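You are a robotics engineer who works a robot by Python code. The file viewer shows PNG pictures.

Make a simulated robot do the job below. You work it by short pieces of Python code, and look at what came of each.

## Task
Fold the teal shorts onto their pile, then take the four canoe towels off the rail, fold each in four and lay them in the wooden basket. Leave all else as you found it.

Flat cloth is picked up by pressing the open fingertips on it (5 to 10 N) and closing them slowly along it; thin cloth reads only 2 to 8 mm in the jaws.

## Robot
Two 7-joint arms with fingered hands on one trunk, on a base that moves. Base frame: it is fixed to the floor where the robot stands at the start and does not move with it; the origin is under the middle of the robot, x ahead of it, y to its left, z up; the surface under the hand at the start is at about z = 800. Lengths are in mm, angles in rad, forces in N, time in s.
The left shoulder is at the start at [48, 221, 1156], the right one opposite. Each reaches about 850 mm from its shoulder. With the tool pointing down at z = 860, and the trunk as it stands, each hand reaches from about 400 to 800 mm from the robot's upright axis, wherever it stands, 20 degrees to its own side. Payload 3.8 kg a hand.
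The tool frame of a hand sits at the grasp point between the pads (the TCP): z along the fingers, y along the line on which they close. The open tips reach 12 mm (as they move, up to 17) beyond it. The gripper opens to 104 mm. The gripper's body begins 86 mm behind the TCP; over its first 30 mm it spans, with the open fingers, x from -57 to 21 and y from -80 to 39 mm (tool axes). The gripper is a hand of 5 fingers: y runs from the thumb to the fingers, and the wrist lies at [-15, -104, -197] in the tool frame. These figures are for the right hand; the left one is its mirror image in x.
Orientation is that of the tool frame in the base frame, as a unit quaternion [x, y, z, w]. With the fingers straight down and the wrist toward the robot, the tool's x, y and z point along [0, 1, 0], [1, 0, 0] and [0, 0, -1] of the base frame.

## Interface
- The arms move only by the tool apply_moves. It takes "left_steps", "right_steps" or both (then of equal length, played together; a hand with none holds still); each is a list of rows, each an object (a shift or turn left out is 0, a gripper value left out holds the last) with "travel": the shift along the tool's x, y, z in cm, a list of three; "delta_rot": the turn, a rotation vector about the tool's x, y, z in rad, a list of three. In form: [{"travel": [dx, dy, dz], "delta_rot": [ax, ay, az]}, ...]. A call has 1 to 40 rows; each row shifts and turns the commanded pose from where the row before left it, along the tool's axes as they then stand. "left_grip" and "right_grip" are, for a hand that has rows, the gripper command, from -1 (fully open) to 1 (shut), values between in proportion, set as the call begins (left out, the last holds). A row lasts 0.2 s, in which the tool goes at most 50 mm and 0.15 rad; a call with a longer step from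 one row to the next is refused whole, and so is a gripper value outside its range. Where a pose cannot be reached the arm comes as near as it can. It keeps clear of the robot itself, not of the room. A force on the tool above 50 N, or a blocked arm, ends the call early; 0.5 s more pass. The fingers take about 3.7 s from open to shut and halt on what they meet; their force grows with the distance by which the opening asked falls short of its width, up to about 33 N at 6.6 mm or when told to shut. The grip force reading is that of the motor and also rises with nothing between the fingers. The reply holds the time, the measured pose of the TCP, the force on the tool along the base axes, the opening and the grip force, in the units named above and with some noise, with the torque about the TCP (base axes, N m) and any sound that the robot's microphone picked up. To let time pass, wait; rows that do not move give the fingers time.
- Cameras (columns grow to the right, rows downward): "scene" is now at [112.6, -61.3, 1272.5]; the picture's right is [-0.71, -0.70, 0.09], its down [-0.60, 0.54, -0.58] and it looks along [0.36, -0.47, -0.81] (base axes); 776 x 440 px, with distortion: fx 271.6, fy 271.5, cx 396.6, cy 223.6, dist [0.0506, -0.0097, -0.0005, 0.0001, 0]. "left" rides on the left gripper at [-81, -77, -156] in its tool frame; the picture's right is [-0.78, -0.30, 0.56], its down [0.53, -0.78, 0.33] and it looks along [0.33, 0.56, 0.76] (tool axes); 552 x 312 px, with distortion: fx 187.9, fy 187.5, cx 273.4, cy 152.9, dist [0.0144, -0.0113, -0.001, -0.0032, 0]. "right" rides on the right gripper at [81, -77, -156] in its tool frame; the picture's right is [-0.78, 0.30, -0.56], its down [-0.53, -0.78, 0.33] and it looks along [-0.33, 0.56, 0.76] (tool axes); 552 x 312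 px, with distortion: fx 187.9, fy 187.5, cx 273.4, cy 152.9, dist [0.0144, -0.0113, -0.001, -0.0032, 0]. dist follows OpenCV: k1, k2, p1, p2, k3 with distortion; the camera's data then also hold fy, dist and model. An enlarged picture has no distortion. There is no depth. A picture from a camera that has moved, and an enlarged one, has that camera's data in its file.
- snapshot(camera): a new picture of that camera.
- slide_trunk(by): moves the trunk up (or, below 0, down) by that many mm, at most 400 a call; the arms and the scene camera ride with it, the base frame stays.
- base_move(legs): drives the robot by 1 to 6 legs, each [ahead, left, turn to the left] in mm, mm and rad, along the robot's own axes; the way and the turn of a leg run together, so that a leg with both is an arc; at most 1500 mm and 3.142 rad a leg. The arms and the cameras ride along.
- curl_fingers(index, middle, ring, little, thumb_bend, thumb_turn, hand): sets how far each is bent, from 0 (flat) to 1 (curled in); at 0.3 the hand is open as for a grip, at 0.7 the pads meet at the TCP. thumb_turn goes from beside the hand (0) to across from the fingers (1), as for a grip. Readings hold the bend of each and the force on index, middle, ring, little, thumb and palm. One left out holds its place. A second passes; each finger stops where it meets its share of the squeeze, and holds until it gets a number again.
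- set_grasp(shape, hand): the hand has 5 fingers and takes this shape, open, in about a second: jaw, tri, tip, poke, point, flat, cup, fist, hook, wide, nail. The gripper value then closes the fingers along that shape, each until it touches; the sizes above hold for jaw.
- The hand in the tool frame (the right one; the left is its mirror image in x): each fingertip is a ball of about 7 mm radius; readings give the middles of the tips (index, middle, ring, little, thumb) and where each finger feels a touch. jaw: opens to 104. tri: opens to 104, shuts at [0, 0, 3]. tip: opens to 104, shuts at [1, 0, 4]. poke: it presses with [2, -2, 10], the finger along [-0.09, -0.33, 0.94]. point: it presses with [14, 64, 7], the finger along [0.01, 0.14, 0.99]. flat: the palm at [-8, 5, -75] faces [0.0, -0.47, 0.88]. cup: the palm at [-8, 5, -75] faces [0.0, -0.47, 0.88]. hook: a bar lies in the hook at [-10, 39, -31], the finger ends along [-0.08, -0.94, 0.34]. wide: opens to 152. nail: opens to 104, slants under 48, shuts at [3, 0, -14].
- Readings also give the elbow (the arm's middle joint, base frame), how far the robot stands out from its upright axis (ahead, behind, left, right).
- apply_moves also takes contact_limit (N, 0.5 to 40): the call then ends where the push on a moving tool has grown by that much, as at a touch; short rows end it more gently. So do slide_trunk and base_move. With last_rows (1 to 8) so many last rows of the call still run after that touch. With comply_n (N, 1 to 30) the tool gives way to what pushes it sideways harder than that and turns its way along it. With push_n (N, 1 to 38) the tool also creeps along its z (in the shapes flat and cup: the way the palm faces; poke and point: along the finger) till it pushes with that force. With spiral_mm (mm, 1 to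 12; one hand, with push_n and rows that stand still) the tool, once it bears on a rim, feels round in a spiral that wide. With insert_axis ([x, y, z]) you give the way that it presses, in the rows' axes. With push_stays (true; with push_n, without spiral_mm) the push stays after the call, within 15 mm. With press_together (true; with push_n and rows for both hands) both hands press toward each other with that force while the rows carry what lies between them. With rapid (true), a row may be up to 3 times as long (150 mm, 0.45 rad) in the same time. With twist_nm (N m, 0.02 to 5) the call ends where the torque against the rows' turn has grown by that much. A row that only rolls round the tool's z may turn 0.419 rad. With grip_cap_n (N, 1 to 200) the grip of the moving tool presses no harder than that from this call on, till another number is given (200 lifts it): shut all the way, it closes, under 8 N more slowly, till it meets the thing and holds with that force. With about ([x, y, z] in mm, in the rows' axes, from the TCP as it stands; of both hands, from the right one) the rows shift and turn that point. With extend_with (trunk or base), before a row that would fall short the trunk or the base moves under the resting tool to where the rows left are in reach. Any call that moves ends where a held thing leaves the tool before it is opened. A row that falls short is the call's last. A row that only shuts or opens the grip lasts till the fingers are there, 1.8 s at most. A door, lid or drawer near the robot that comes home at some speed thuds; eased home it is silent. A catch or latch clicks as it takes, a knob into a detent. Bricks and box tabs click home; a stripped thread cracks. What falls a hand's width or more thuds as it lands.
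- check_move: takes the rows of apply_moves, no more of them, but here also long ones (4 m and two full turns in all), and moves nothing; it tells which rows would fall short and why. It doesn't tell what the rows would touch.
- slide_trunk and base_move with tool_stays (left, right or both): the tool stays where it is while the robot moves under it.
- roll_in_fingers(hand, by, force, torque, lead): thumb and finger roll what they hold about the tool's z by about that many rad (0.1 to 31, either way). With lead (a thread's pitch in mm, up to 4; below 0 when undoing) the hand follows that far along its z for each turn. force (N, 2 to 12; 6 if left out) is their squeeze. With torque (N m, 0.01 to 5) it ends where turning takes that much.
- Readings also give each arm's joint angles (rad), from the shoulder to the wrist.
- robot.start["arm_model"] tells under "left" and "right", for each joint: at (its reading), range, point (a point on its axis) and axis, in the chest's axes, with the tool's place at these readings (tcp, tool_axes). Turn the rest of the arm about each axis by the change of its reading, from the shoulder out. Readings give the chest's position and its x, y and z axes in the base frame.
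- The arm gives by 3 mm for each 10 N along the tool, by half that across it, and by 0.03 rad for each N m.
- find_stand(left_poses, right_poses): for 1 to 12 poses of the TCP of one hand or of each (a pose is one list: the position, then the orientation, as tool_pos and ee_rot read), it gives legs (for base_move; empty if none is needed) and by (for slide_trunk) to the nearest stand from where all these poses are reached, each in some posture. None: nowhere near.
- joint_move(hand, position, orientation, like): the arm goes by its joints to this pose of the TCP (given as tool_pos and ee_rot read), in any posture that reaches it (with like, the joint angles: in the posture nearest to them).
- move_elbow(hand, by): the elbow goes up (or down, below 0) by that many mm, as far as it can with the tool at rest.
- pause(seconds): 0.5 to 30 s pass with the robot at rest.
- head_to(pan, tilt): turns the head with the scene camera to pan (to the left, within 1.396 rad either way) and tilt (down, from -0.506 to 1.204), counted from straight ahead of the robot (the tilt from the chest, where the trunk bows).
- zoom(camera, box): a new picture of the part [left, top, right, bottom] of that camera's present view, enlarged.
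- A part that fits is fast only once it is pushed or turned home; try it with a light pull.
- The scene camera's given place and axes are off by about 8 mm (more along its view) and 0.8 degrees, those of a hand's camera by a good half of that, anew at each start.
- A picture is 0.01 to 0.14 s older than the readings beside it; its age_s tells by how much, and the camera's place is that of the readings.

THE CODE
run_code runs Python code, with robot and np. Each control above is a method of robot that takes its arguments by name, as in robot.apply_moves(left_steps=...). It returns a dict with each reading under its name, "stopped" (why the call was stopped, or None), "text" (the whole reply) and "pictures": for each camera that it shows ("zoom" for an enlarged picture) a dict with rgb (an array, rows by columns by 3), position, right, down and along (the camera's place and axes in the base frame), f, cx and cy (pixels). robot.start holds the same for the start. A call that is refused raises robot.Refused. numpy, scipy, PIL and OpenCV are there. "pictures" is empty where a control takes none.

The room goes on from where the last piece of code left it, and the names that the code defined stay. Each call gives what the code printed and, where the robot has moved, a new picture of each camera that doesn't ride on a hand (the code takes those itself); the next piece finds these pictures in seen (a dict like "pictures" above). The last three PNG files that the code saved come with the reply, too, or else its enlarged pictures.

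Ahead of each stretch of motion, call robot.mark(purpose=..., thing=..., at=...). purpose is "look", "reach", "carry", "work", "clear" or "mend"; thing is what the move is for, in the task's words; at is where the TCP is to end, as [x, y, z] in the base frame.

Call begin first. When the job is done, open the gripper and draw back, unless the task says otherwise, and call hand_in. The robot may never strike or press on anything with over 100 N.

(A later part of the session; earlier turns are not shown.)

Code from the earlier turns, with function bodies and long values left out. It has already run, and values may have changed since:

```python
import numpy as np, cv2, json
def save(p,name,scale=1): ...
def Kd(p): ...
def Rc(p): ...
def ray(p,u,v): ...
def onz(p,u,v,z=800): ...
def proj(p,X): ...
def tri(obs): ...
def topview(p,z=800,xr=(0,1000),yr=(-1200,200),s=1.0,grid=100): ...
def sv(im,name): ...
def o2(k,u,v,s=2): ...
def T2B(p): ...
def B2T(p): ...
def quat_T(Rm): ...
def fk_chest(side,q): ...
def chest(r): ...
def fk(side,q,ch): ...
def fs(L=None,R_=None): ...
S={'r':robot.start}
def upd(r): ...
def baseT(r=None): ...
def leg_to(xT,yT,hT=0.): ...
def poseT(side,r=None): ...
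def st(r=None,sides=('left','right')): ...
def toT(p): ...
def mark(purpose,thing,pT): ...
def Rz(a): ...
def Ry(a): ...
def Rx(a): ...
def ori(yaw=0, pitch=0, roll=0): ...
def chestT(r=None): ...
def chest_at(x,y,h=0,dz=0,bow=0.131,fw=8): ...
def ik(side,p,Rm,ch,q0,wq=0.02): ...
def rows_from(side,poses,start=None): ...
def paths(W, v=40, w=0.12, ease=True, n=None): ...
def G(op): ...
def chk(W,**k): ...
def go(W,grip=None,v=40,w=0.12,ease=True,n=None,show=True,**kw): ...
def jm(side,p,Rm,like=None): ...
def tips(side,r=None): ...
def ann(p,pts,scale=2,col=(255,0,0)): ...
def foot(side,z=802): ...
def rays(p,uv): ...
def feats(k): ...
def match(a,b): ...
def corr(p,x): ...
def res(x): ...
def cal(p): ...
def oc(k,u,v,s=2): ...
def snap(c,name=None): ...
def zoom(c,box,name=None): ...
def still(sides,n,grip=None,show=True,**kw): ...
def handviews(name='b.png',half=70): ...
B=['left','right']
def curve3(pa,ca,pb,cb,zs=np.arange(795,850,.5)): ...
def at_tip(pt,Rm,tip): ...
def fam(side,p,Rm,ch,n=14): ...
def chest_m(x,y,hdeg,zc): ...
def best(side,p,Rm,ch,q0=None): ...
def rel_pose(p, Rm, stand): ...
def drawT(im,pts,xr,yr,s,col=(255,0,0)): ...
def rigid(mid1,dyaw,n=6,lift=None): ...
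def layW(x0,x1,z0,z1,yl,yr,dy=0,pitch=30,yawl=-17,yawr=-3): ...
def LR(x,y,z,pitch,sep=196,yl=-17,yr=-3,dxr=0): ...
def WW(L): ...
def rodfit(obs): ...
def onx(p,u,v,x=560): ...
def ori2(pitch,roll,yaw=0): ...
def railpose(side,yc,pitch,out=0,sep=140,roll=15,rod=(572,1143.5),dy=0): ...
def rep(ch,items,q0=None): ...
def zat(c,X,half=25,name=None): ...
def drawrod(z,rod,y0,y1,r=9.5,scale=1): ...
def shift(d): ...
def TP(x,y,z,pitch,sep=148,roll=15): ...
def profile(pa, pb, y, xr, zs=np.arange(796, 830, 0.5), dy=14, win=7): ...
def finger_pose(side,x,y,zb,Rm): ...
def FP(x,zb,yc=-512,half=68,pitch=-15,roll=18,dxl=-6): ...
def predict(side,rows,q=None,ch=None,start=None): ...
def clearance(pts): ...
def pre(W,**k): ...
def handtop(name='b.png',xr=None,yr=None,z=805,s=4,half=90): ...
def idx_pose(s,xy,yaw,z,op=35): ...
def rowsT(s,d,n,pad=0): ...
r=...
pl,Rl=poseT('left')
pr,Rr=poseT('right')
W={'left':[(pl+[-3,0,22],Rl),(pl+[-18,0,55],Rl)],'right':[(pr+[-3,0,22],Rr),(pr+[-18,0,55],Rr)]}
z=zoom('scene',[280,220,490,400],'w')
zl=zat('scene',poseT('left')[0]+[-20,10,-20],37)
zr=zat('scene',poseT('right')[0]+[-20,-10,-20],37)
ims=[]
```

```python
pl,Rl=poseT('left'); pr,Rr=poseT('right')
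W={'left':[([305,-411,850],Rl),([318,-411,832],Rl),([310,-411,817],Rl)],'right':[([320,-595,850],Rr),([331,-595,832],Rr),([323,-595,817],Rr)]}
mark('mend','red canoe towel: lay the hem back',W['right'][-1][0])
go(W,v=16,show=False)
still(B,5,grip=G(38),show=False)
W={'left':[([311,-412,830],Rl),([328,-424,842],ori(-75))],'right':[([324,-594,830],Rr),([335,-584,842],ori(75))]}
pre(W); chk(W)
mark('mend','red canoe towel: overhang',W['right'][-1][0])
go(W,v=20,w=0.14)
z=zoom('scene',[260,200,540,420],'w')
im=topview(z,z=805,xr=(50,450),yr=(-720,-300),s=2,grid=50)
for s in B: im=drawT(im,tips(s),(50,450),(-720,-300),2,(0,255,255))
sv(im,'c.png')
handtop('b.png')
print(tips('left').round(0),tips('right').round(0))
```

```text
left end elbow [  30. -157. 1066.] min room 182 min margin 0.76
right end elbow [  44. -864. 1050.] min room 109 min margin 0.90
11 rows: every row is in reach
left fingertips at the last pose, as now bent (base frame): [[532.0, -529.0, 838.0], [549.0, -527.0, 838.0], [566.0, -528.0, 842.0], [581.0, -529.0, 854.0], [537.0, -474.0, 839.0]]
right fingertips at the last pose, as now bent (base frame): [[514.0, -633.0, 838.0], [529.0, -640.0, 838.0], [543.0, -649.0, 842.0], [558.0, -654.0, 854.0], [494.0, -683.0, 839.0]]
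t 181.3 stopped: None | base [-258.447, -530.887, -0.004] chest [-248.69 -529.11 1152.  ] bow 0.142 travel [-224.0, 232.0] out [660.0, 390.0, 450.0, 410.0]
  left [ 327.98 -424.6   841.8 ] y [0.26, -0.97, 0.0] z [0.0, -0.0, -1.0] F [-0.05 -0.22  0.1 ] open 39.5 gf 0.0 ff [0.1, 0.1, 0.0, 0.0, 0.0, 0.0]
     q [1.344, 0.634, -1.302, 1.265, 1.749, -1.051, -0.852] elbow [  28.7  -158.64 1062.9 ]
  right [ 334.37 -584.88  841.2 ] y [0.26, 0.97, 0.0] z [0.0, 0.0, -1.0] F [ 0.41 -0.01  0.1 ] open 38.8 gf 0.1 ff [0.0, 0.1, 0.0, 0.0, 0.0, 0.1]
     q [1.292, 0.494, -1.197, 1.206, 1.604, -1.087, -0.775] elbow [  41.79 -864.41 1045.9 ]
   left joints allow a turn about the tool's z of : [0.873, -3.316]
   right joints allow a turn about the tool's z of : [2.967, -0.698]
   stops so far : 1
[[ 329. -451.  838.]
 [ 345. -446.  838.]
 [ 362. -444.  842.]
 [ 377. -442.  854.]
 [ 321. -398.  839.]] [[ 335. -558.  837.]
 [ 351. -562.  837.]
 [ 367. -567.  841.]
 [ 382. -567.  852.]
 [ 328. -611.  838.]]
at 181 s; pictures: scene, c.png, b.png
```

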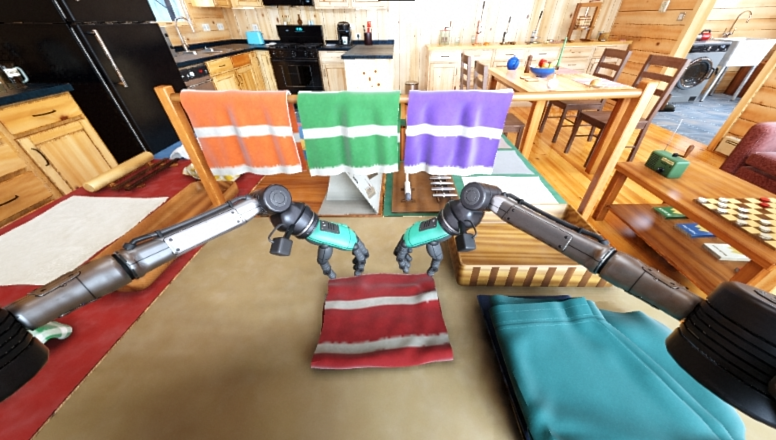

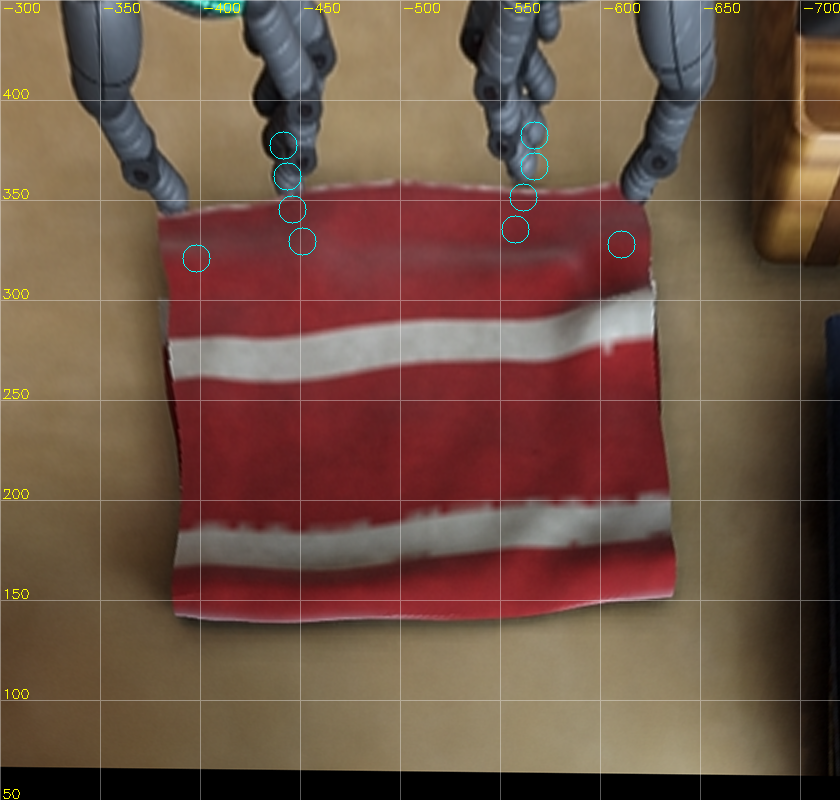

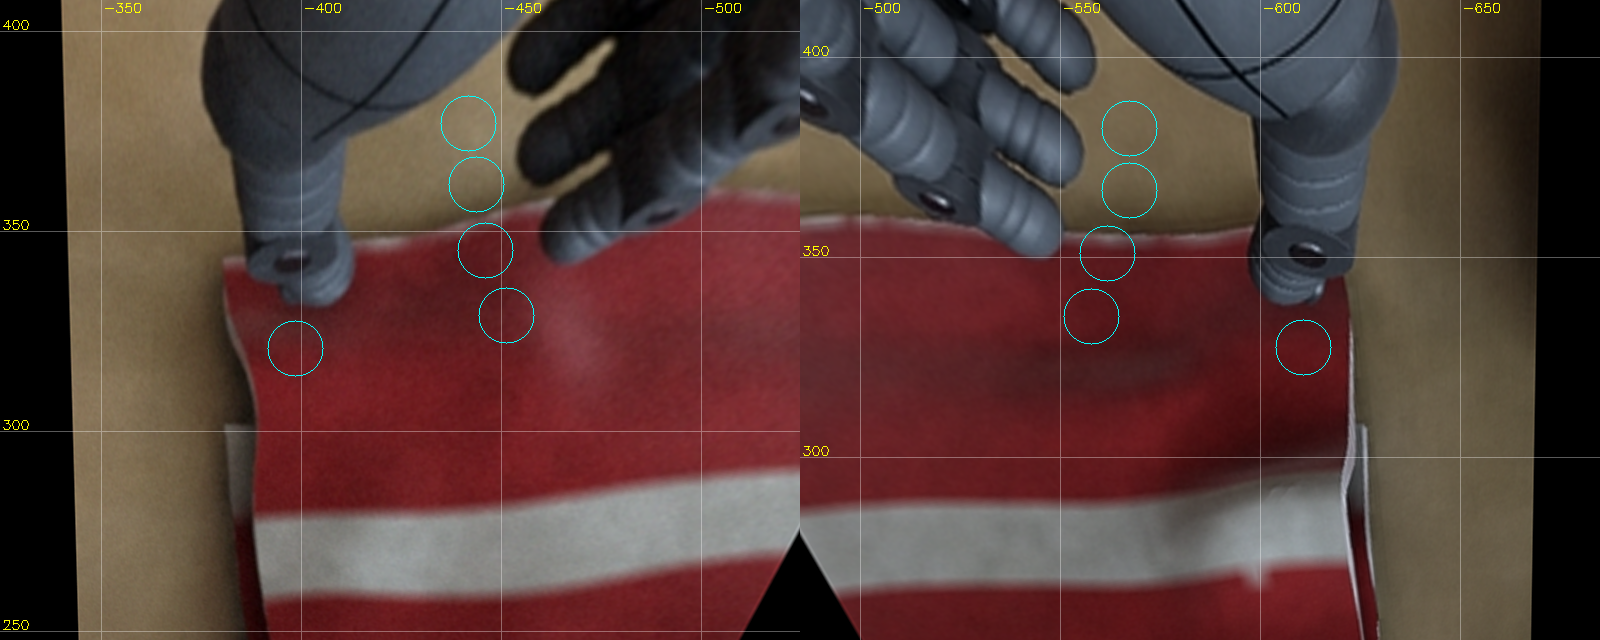

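```python
W={'left':[([338,-424,830],ori(-75)),([339,-424,820],ori(-75))],'right':[([341,-585,830],ori(75)),([342,-585,820],ori(75))]}
mark('mend','red canoe towel: overhang',W['right'][-1][0])
go(W,v=14,show=False)
still(B,6,push_n=7)
print(tips('left').round(0),tips('right').round(0))
rows=[{'travel':[0,0.3,0]} for _ in range(6)]+[{'travel':[0,0,0]} for _ in range(4)]
print(robot.check_move(left_steps=rows,right_steps=rows)['text'])
handtop('b.png')
```

```text
t 184.1 stopped: None | base [-258.447, -530.887, -0.004] chest [-250.54 -529.13 1152.2 ] bow 0.140 travel [-224.0, 232.0] out [670.0, 390.0, 430.0, 400.0]
  left [ 338.57 -423.76  811.6 ] y [0.26, -0.97, 0.0] z [0.0, -0.0, -1.0] F [0.03 0.31 7.5 ] open 37.6 gf 0.1 ff [0.1, 0.0, 0.0, 0.0, 0.1, 0.0]
     q [1.304, 0.567, -1.295, 1.138, 1.749, -1.037, -0.934] elbow [  33.75 -174.91 1050.1 ]
  right [ 342.23 -584.68  811.3 ] y [0.26, 0.97, 0.0] z [0.01, 0.0, -1.0] F [ 0.6  -0.37  6.7 ] open 38.4 gf 0.0 ff [0.0, 0.0, 0.0, 0.0, 0.0, 0.0]
     q [1.255, 0.44, -1.194, 1.1, 1.6, -1.056, -0.852] elbow [  43.42 -849.45 1034.9 ]
   left_mean force : [0.03, 0.03, 3.22]
   right_mean force : [0.37, -0.35, 3.38]
   left joints allow a turn about the tool's z of : [0.524, -3.142]
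   right joints allow a turn about the tool's z of : [2.793, -0.524]
   stops so far : 1
[[ 339. -449.  808.]
 [ 356. -445.  807.]
 [ 372. -443.  812.]
 [ 388. -441.  823.]
 [ 331. -398.  809.]] [[ 343. -558.  807.]
 [ 359. -563.  808.]
 [ 375. -567.  812.]
 [ 390. -567.  823.]
 [ 335. -611.  808.]]
every row is in reach
left fingertips at the last pose, as now bent (base frame): [[544.0, -547.0, 804.0], [561.0, -547.0, 804.0], [578.0, -548.0, 808.0], [593.0, -549.0, 820.0], [548.0, -494.0, 805.0]]
right fingertips at the last pose, as now bent (base frame): [[530.0, -619.0, 803.0], [545.0, -628.0, 803.0], [559.0, -635.0, 807.0], [574.0, -640.0, 819.0], [510.0, -669.0, 804.0]]
at 184 s; pictures: scene, b.png
```

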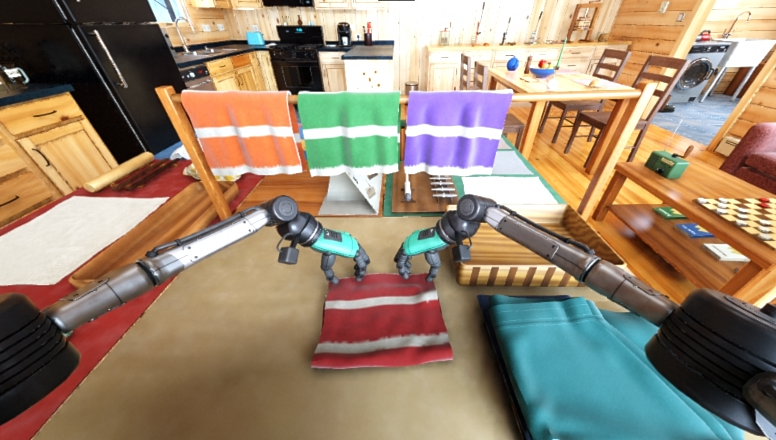

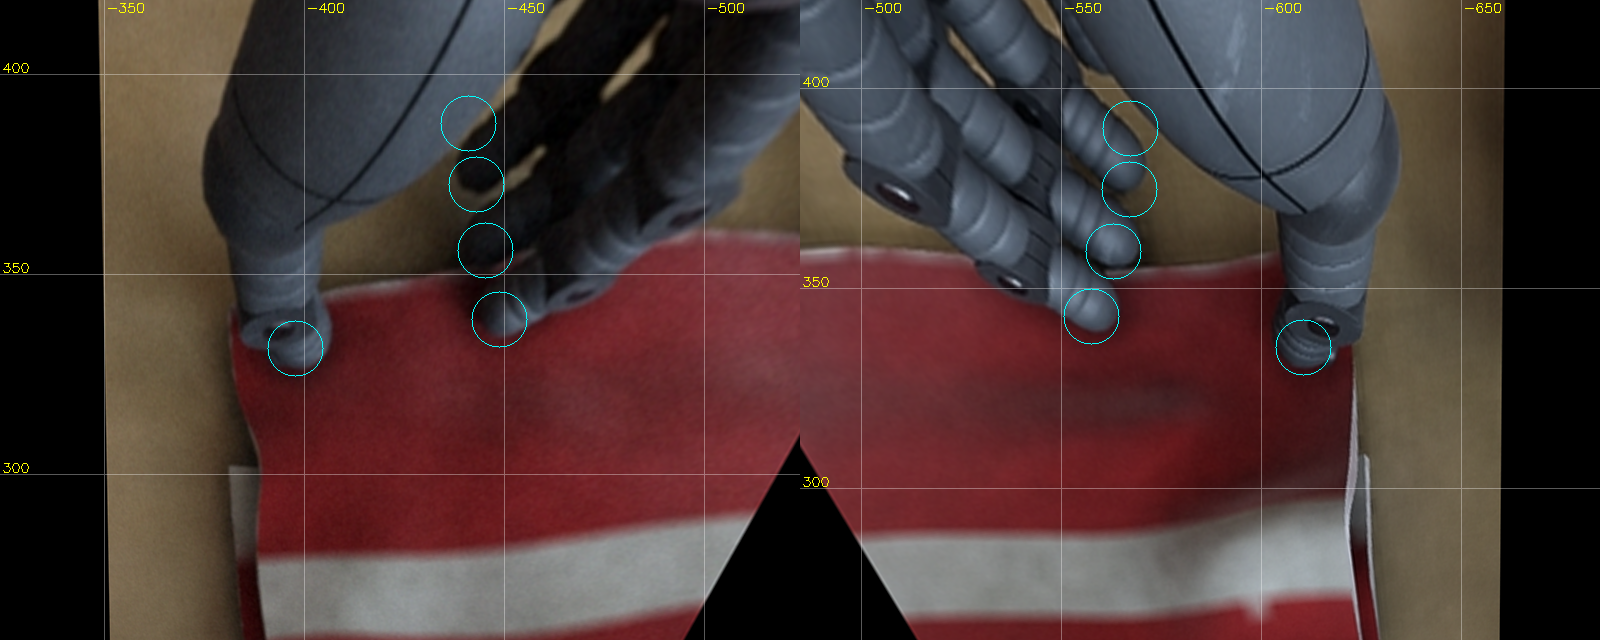

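```python
r=upd(robot.apply_moves(left_steps=rowsT('left',(0,-17,0),6,4),right_steps=rowsT('right',(0,17,0),6,4),left_grip=1.0,right_grip=1.0,push_n=7)); st(sides=B)
handviews('a.png')
pl,Rl=poseT('left'); pr,Rr=poseT('right')
W={'left':[(pl+[-3,0,22],Rl),(pl+[-20,0,62],Rl)],'right':[(pr+[-3,0,22],Rr),(pr+[-20,0,62],Rr)]}
mark('mend','red canoe towel: upper layer',W['right'][-1][0])
go(W,v=18)
handviews('c.png',half=110)
z=zoom('scene',[280,220,490,400],'w'); save(z,'b.png',2)
```

```text
t 186.6 stopped: None | base [-258.447, -530.887, -0.004] chest [-250.13 -529.14 1152.1 ] bow 0.141 travel [-224.0, 232.0] out [670.0, 390.0, 420.0, 390.0]
  left [ 338.57 -440.4   810.9 ] y [0.26, -0.97, -0.0] z [-0.0, 0.0, -1.0] F [ 0.56 -0.18  4.2 ] open 0.0 gf 32.7 ff [0.0, 0.1, 0.1, 0.1, 0.1, 0.0]
     q [1.307, 0.534, -1.3, 1.134, 1.726, -1.028, -0.901] elbow [  37.99 -184.19 1049.1 ]
  right [ 341.87 -567.4   811.6 ] y [0.26, 0.97, 0.0] z [0.0, 0.0, -1.0] F [-0.76 -0.69  5.5 ] open 0.0 gf 32.5 ff [0.0, 0.0, 0.1, 0.0, 0.0, 0.0]
     q [1.26, 0.403, -1.199, 1.087, 1.583, -1.051, -0.827] elbow [  46.03 -839.59 1034.1 ]
   left_mean force : [0.39, -0.3, 5.98]
   right_mean force : [-0.66, -0.88, 6.46]
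   left joints allow a turn about the tool's z of : [0.524, -2.967]
   right joints allow a turn about the tool's z of : [2.793, -0.524]
   stops so far : 1
t 188.1 stopped: None | base [-258.544, -530.909, -0.004] chest [-249.03 -528.99 1151.8 ] bow 0.142 travel [-224.0, 232.0] out [650.0, 390.0, 450.0, 420.0]
  left [ 318.4  -439.38  870.1 ] y [0.26, -0.97, -0.0] z [-0.0, 0.0, -1.0] F [0.29 0.07 0.  ] open 0.0 gf 3.3 ff [0.0, 0.1, 0.0, 0.0, 0.0, 0.0]
     q [1.365, 0.639, -1.269, 1.344, 1.703, -1.096, -0.749] elbow [  29.39 -156.32 1068.9 ]
  right [ 322.39 -567.97  869.8 ] y [0.26, 0.97, 0.0] z [0.0, 0.0, -1.0] F [ 0.24 -0.15 -0.4 ] open 0.0 gf 33.0 ff [0.0, 0.0, 0.0, 0.0, 0.1, 0.1]
     q [1.306, 0.501, -1.169, 1.3, 1.559, -1.124, -0.67] elbow [  42.2  -866.17 1051.  ]
   left joints allow a turn about the tool's z of : [1.047, -3.491]
   right joints allow a turn about the tool's z of : [3.142, -0.873]
   stops so far : 1
at 188 s; pictures: scene, a.png, c.png, b.png
```

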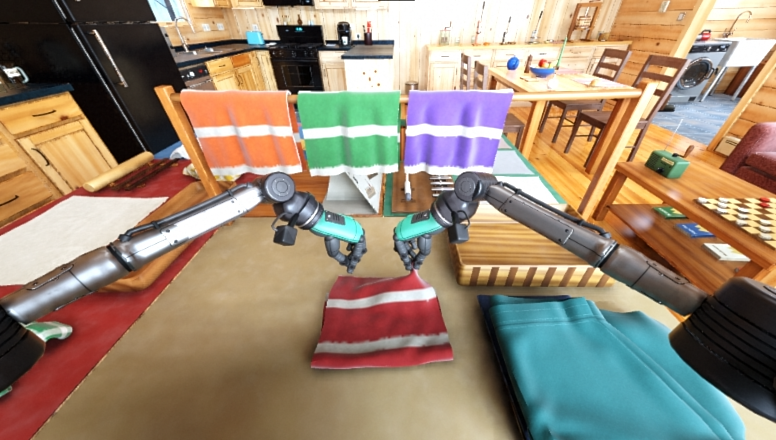

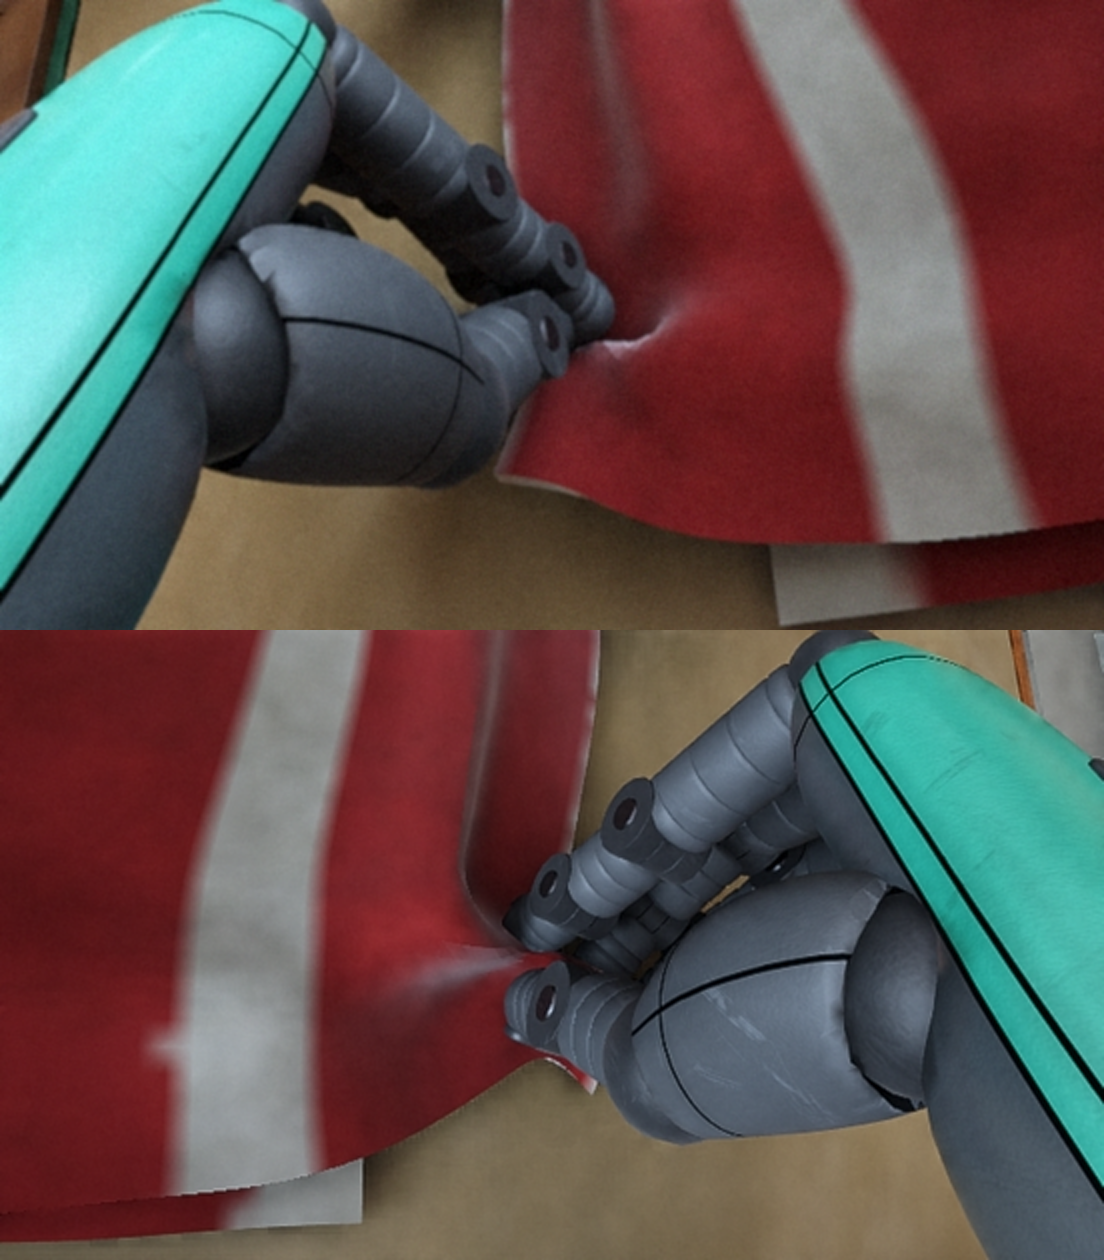

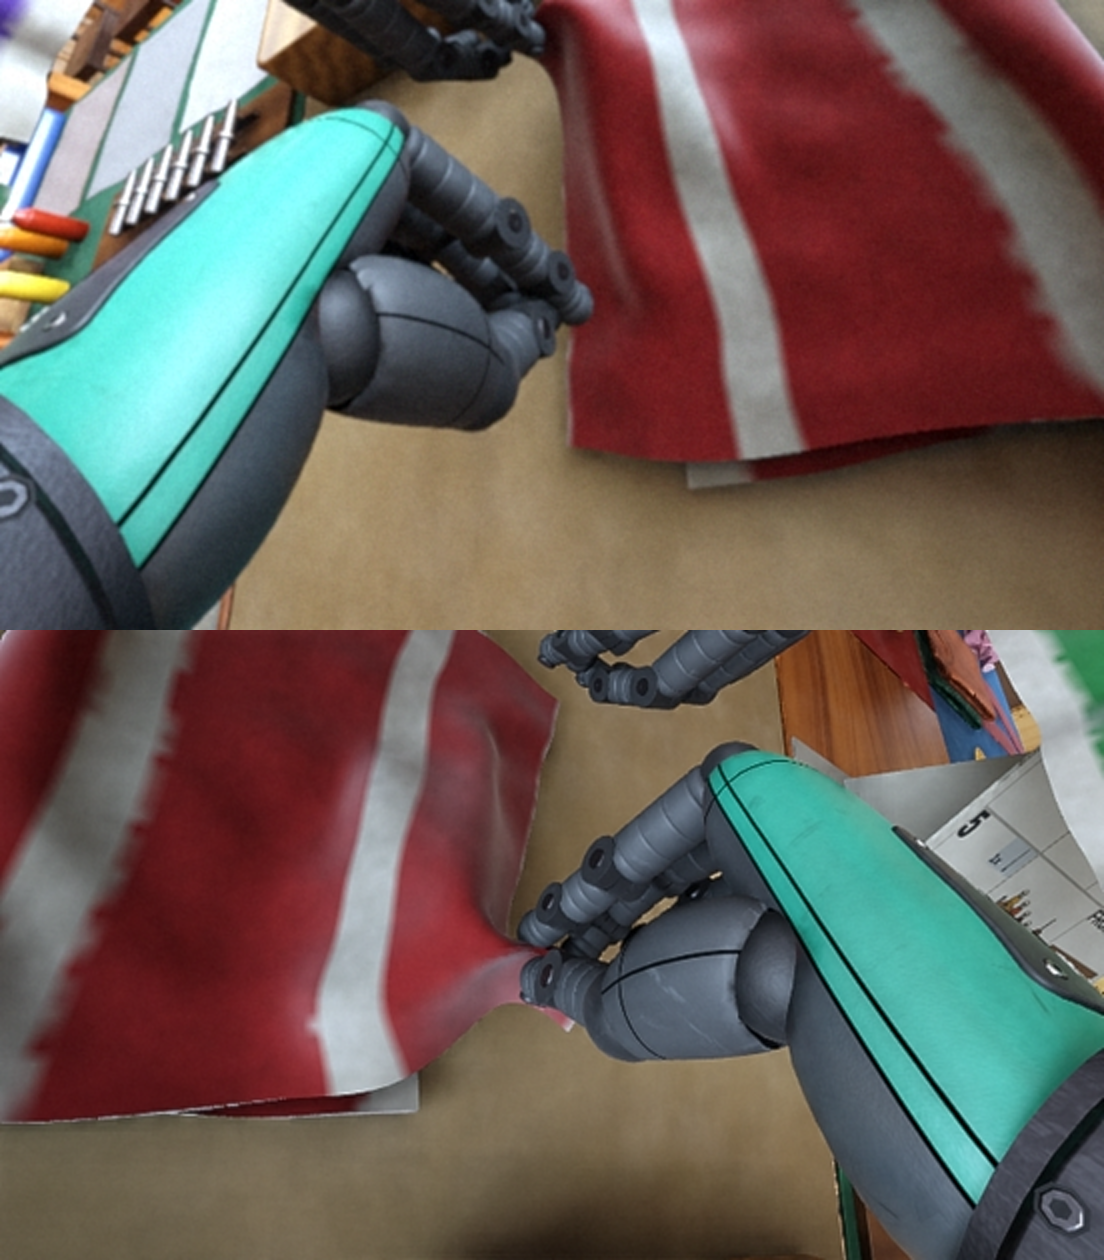

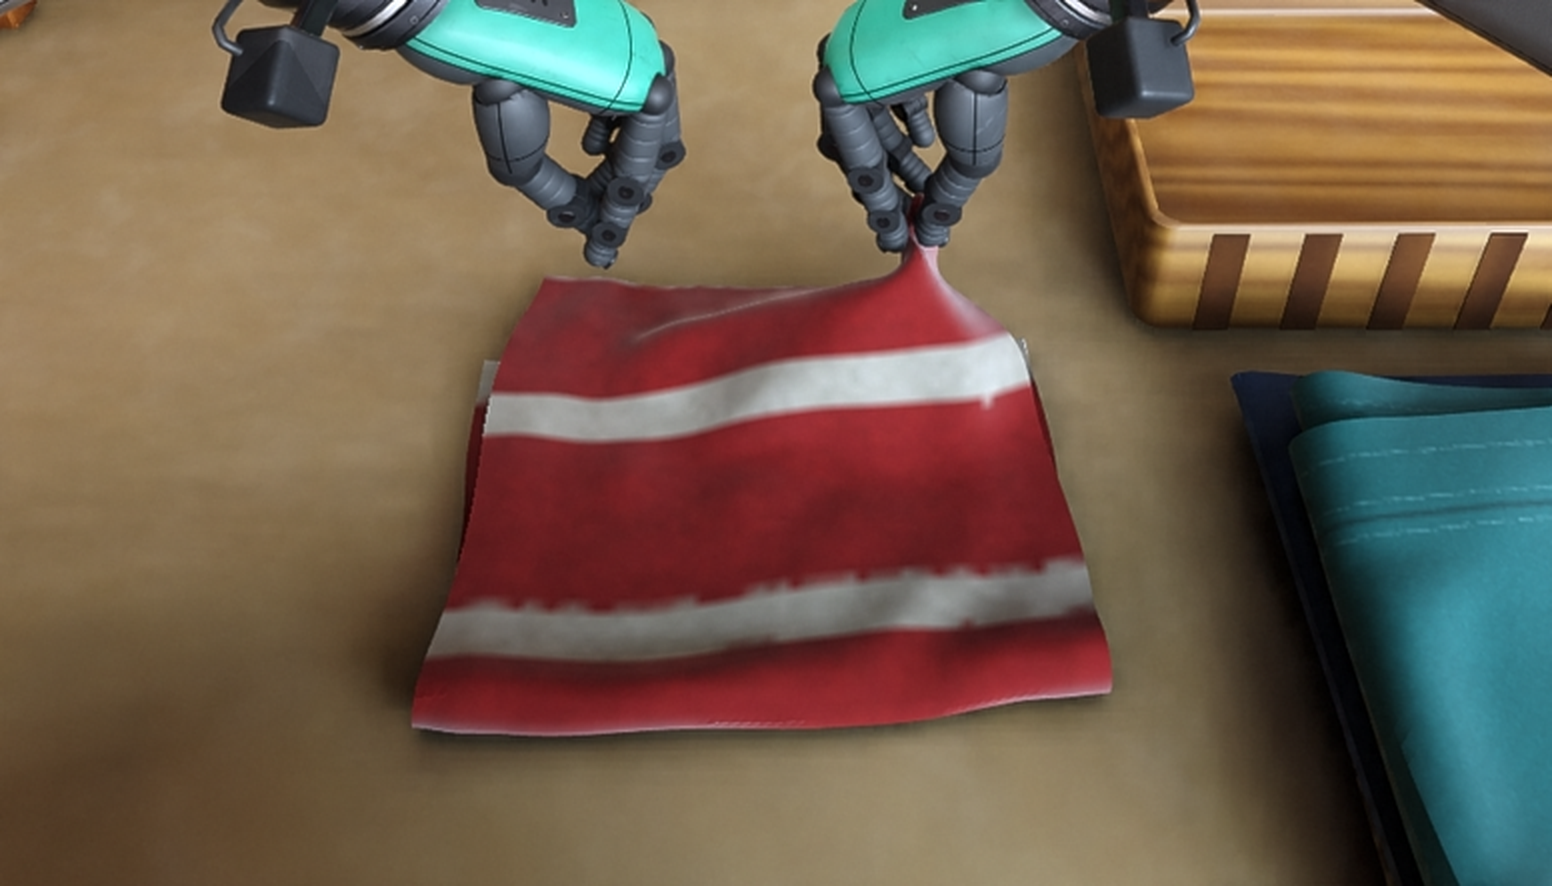

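```python
print(np.array(S['r']['left_fingertips']),np.array(S['r']['right_fingertips']))
print([ (k,S['r'][k]) for k in S['r'] if k.startswith('left') and 'finger' in k])
z=zoom('scene',[260,200,540,420],'w')
im=topview(z,z=805,xr=(50,450),yr=(-720,-300),s=2,grid=50)
sv(im,'c.png')
zz=zat('left',[320,-440,805],90); sv(topview(zz,z=805,xr=(240,400),yr=(-560,-340),s=4,grid=50),'b.png')
```

```text
[[ -8.7  -0.1   3. ]
 [ 11.4   2.7   5. ]
 [ 28.    3.5   0.2]
 [ 43.5   4.4 -11.8]
 [  1.2   1.5  -2.4]] [[  7.1   2.5   4.3]
 [-11.7   3.9   5. ]
 [-27.1   0.7   0.7]
 [-42.3   2.3 -11.4]
 [ -0.8 -11.1   4.1]]
[('left_finger forces', [0.0, 0.1, 0.0, 0.0, 0.0, 0.0]), ('left_fingertips', [[-8.7, -0.1, 3.0], [11.4, 2.7, 5.0], [28.0, 3.5, 0.2], [43.5, 4.4, -11.8], [1.2, 1.5, -2.4]])]
at 188 s; pictures: c.png, b.png
```

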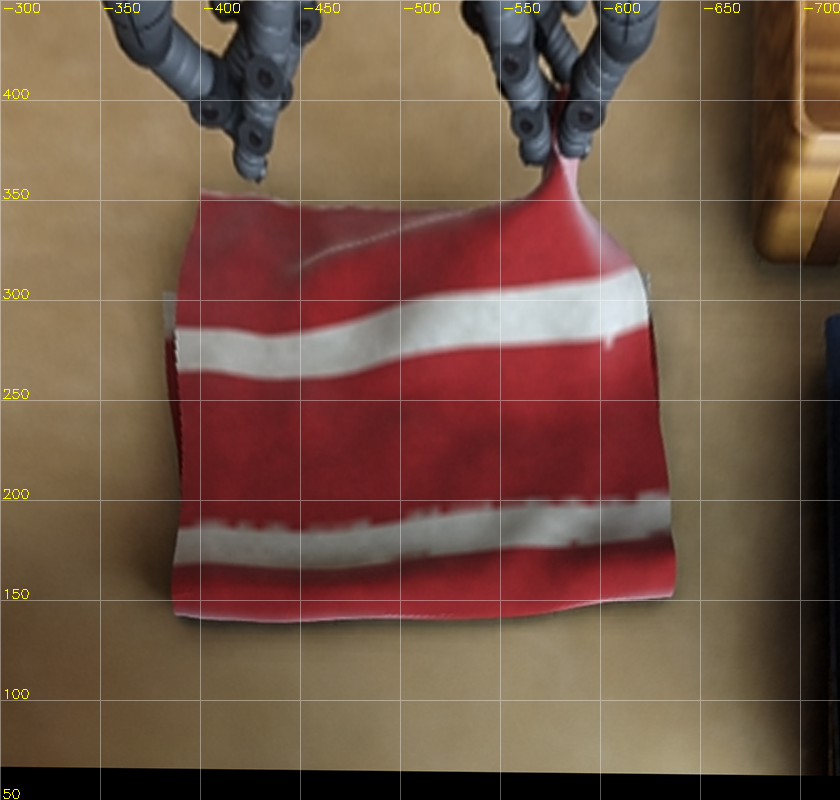

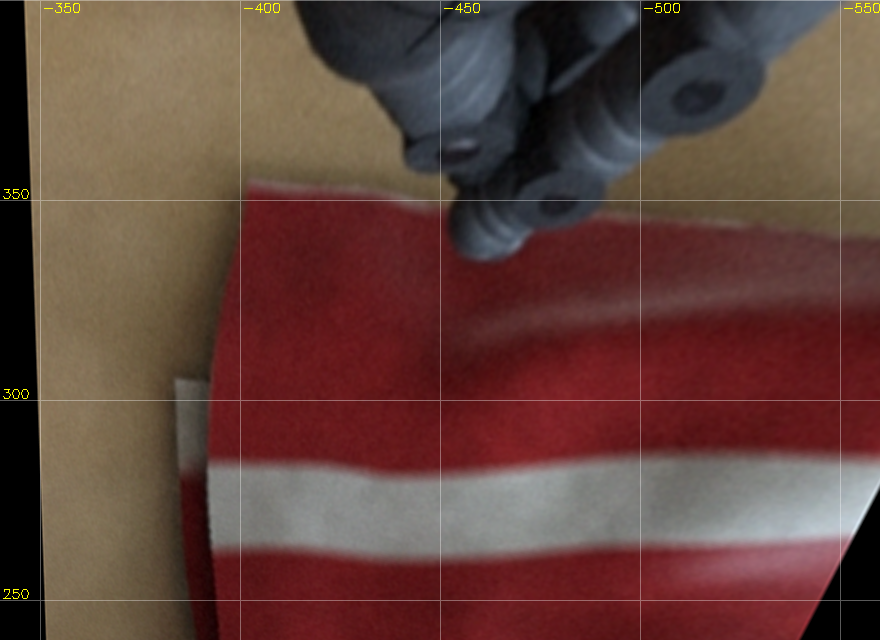

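```python
RL=ori(-84)@Rx(-2)
W={'left':[([328,-434,842],RL),([331,-434,821],RL)]}
pre(W)
mark('mend','red canoe towel: left corner of the overhang',W['left'][-1][0])
go(W,grip=G(42),v=11,show=False)
still(['left'],7,push_n=9)
print(tips('left').round(1))
zz=zat('left',[320,-440,805],90); sv(drawT(topview(zz,z=805,xr=(240,400),yr=(-560,-340),s=4,grid=50),tips('left'),(240,400),(-560,-340),4,(0,255,255)),'b.png')
```

```text
left end elbow [  37. -183. 1048.] min room 169 min margin 0.85
t 191.4 stopped: None | base [-258.447, -530.887, -0.004] chest [-250.03 -529.12 1152.3 ] bow 0.140 travel [-224.0, 232.0] out [660.0, 390.0, 420.0, 420.0]
  left [ 332.29 -435.5   811.5 ] y [0.11, -0.99, 0.03] z [0.01, -0.03, -1.0] F [-0.3   1.27 10.6 ] open 41.4 gf 0.1 ff [0.0, 0.0, 0.0, 0.0, 0.1, 0.0]
     q [1.292, 0.522, -1.26, 1.08, 1.808, -1.114, -1.117] elbow [  37.7  -187.34 1046.  ]
   left_mean force : [0.0, 0.65, 5.42]
   right_mean force : [0.27, -0.18, -0.36]
   left joints allow a turn about the tool's z of : [0.524, -2.793]
   stops so far : 1
[[ 329.9 -463.8  809. ]
 [ 346.2 -462.5  808.6]
 [ 363.2 -462.4  811.2]
 [ 378.8 -461.1  825.2]
 [ 329.1 -406.5  807.7]]
at 191 s; pictures: scene, b.png
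```

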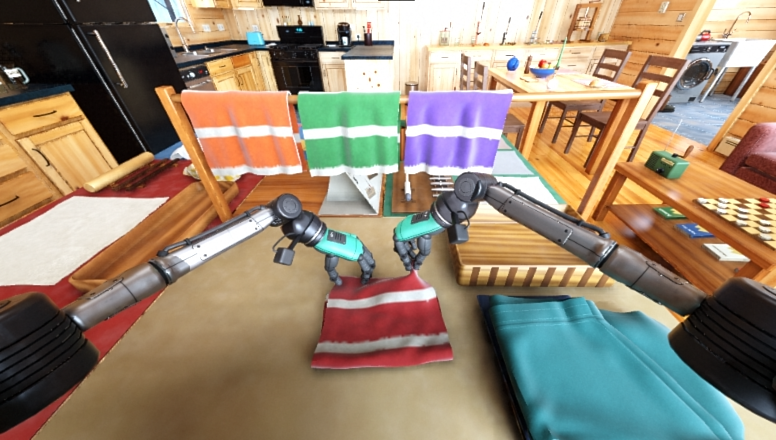

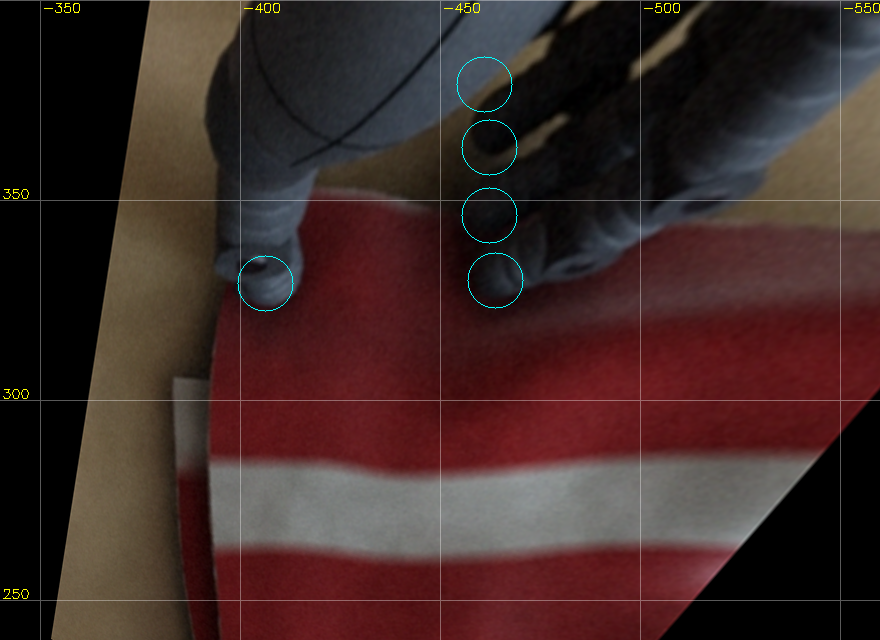

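```python
r=upd(robot.apply_moves(left_steps=rowsT('left',(0,-14,0),7,3),left_grip=1.0,push_n=9,grip_cap_n=18)); st(sides=['left'])
print(np.array(S['r']['left_fingertips']))
handviews('a.png')
```

```text
t 193.8 stopped: None | base [-258.567, -530.812, -0.004] chest [-249.95 -529.   1152.2 ] bow 0.141 travel [-224.0, 232.0] out [660.0, 390.0, 410.0, 420.0]
  left [ 332.07 -449.01  811.6 ] y [0.11, -0.99, 0.04] z [0.01, -0.03, -1.0] F [-1.29  1.55  8.  ] open 0.0 gf 18.2 ff [0.0, 0.1, 0.0, 0.0, 0.0, 0.1]
     q [1.292, 0.496, -1.262, 1.075, 1.794, -1.105, -1.098] elbow [  40.49 -193.98 1044.9 ]
   left_mean force : [-0.18, 1.25, 8.51]
   right_mean force : [0.47, 0.12, -0.4]
   left joints allow a turn about the tool's z of : [0.524, -2.618]
   stops so far : 1
[[ -2.2   1.9   3.8]
 [ 11.3   2.2   4.9]
 [ 27.7  -0.6   0.5]
 [ 42.3   1.2 -11.6]
 [  2.5 -12.8   4.6]]
at 194 s; pictures: scene, a.png
```

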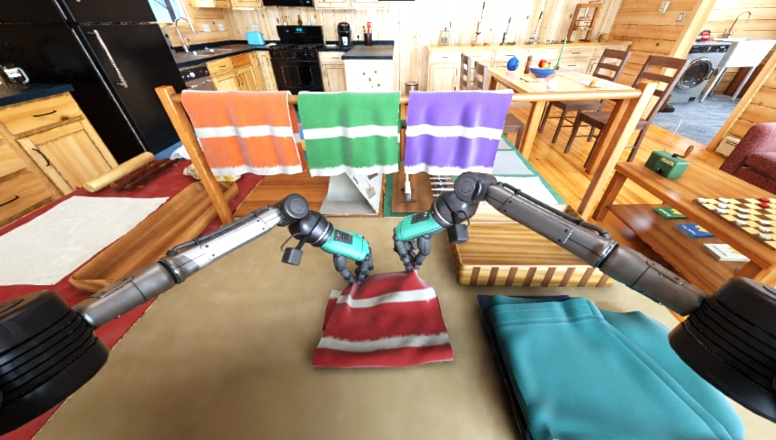

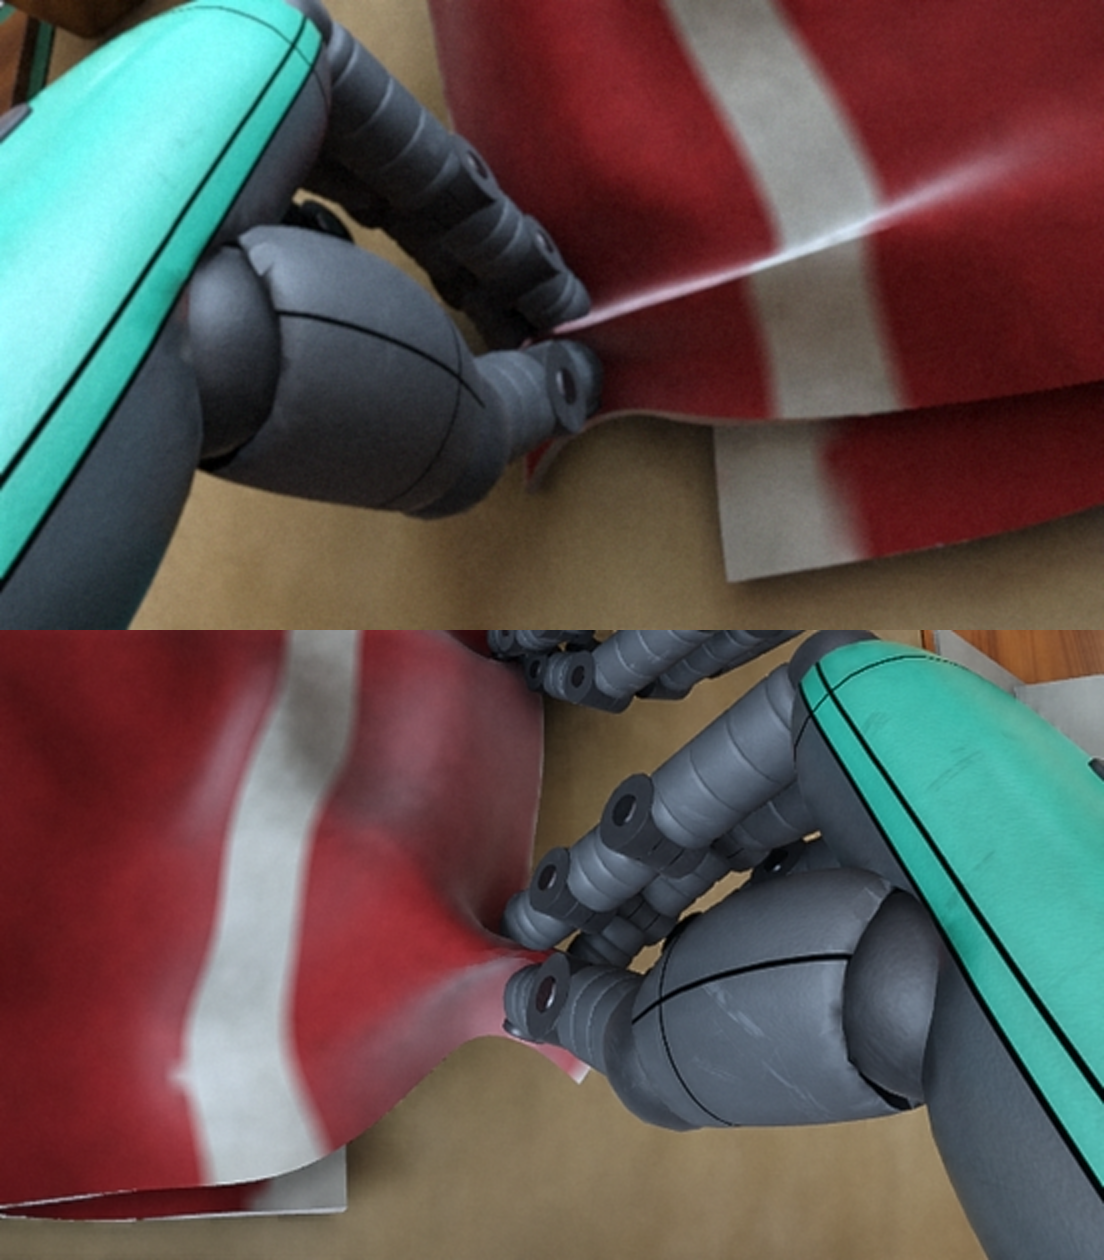

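```python
pl,Rl=poseT('left'); pr,Rr=poseT('right'); Rl2=ori(-82); Rr2=ori(78)
W={'left':[([312,-442,862],Rl),([262,-438,925],Rl2),([200,-438,960],Rl2),([160,-438,966],Rl2)],
   'right':[([318,-570,876],Rr),([268,-574,927],Rr2),([206,-576,962],Rr2),([166,-576,968],Rr2)]}
pre(W); chk(W)
mark('mend','red canoe towel: upper layer',W['right'][-1][0])
go(W,v=24)
z=zoom('scene',[260,200,540,420],'w'); save(z,'a.png',2)
ims=[]
for s,c in (('left',[280,-420,805]),('right',[280,-590,805])):
    zz=zat(s,c,120); ims.append(topview(zz,z=803,xr=(100,380),yr=(c[1]-110,c[1]+110),s=3,grid=50))
sv(np.hstack(ims),'b.png')
```

```text
left end elbow [ -37.  -75. 1107.] min room 176 min margin 0.46
right end elbow [  -8. -952. 1081.] min room 119 min margin 0.47
8 rows: every row is in reach
left fingertips at the last pose, as now bent (base frame): [[369.0, -479.0, 959.0], [382.0, -480.0, 959.0], [399.0, -478.0, 962.0], [414.0, -483.0, 974.0], [374.0, -464.0, 959.0]]
right fingertips at the last pose, as now bent (base frame): [[341.0, -607.0, 964.0], [359.0, -614.0, 963.0], [371.0, -624.0, 968.0], [385.0, -629.0, 980.0], [342.0, -623.0, 964.0]]
t 196.6 stopped: None | base [-258.544, -530.909, -0.004] chest [-248.65 -529.31 1151.1 ] bow 0.143 travel [-224.0, 232.0] out [490.0, 390.0, 530.0, 500.0]
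  left [ 160.03 -438.13  962.8 ] y [0.14, -0.99, -0.0] z [-0.0, 0.0, -1.0] F [ 0.02 -0.51  0.2 ] open 0.0 gf 18.4 ff [0.1, 0.1, 0.0, 0.1, 0.0, 0.1]
     q [1.419, 1.012, -1.197, 2.059, 1.763, -1.164, -0.456] elbow [ -35.7   -75.04 1105.2 ]
  right [ 166.81 -576.02  968.  ] y [0.21, 0.98, -0.01] z [-0.01, -0.01, -1.0] F [ 0.1   0.02 -0.3 ] open 0.0 gf 33.0 ff [0.1, 0.0, 0.0, 0.1, 0.1, 0.0]
     q [1.34, 0.845, -1.094, 2.037, 1.588, -1.229, -0.248] elbow [  -5.75 -951.58 1081.1 ]
   left joints allow a turn about the tool's z of : [2.793, -3.491]
   right joints allow a turn about the tool's z of : [2.967, -2.793]
   stops so far : 1
at 198 s; pictures: scene, a.png, b.png
```

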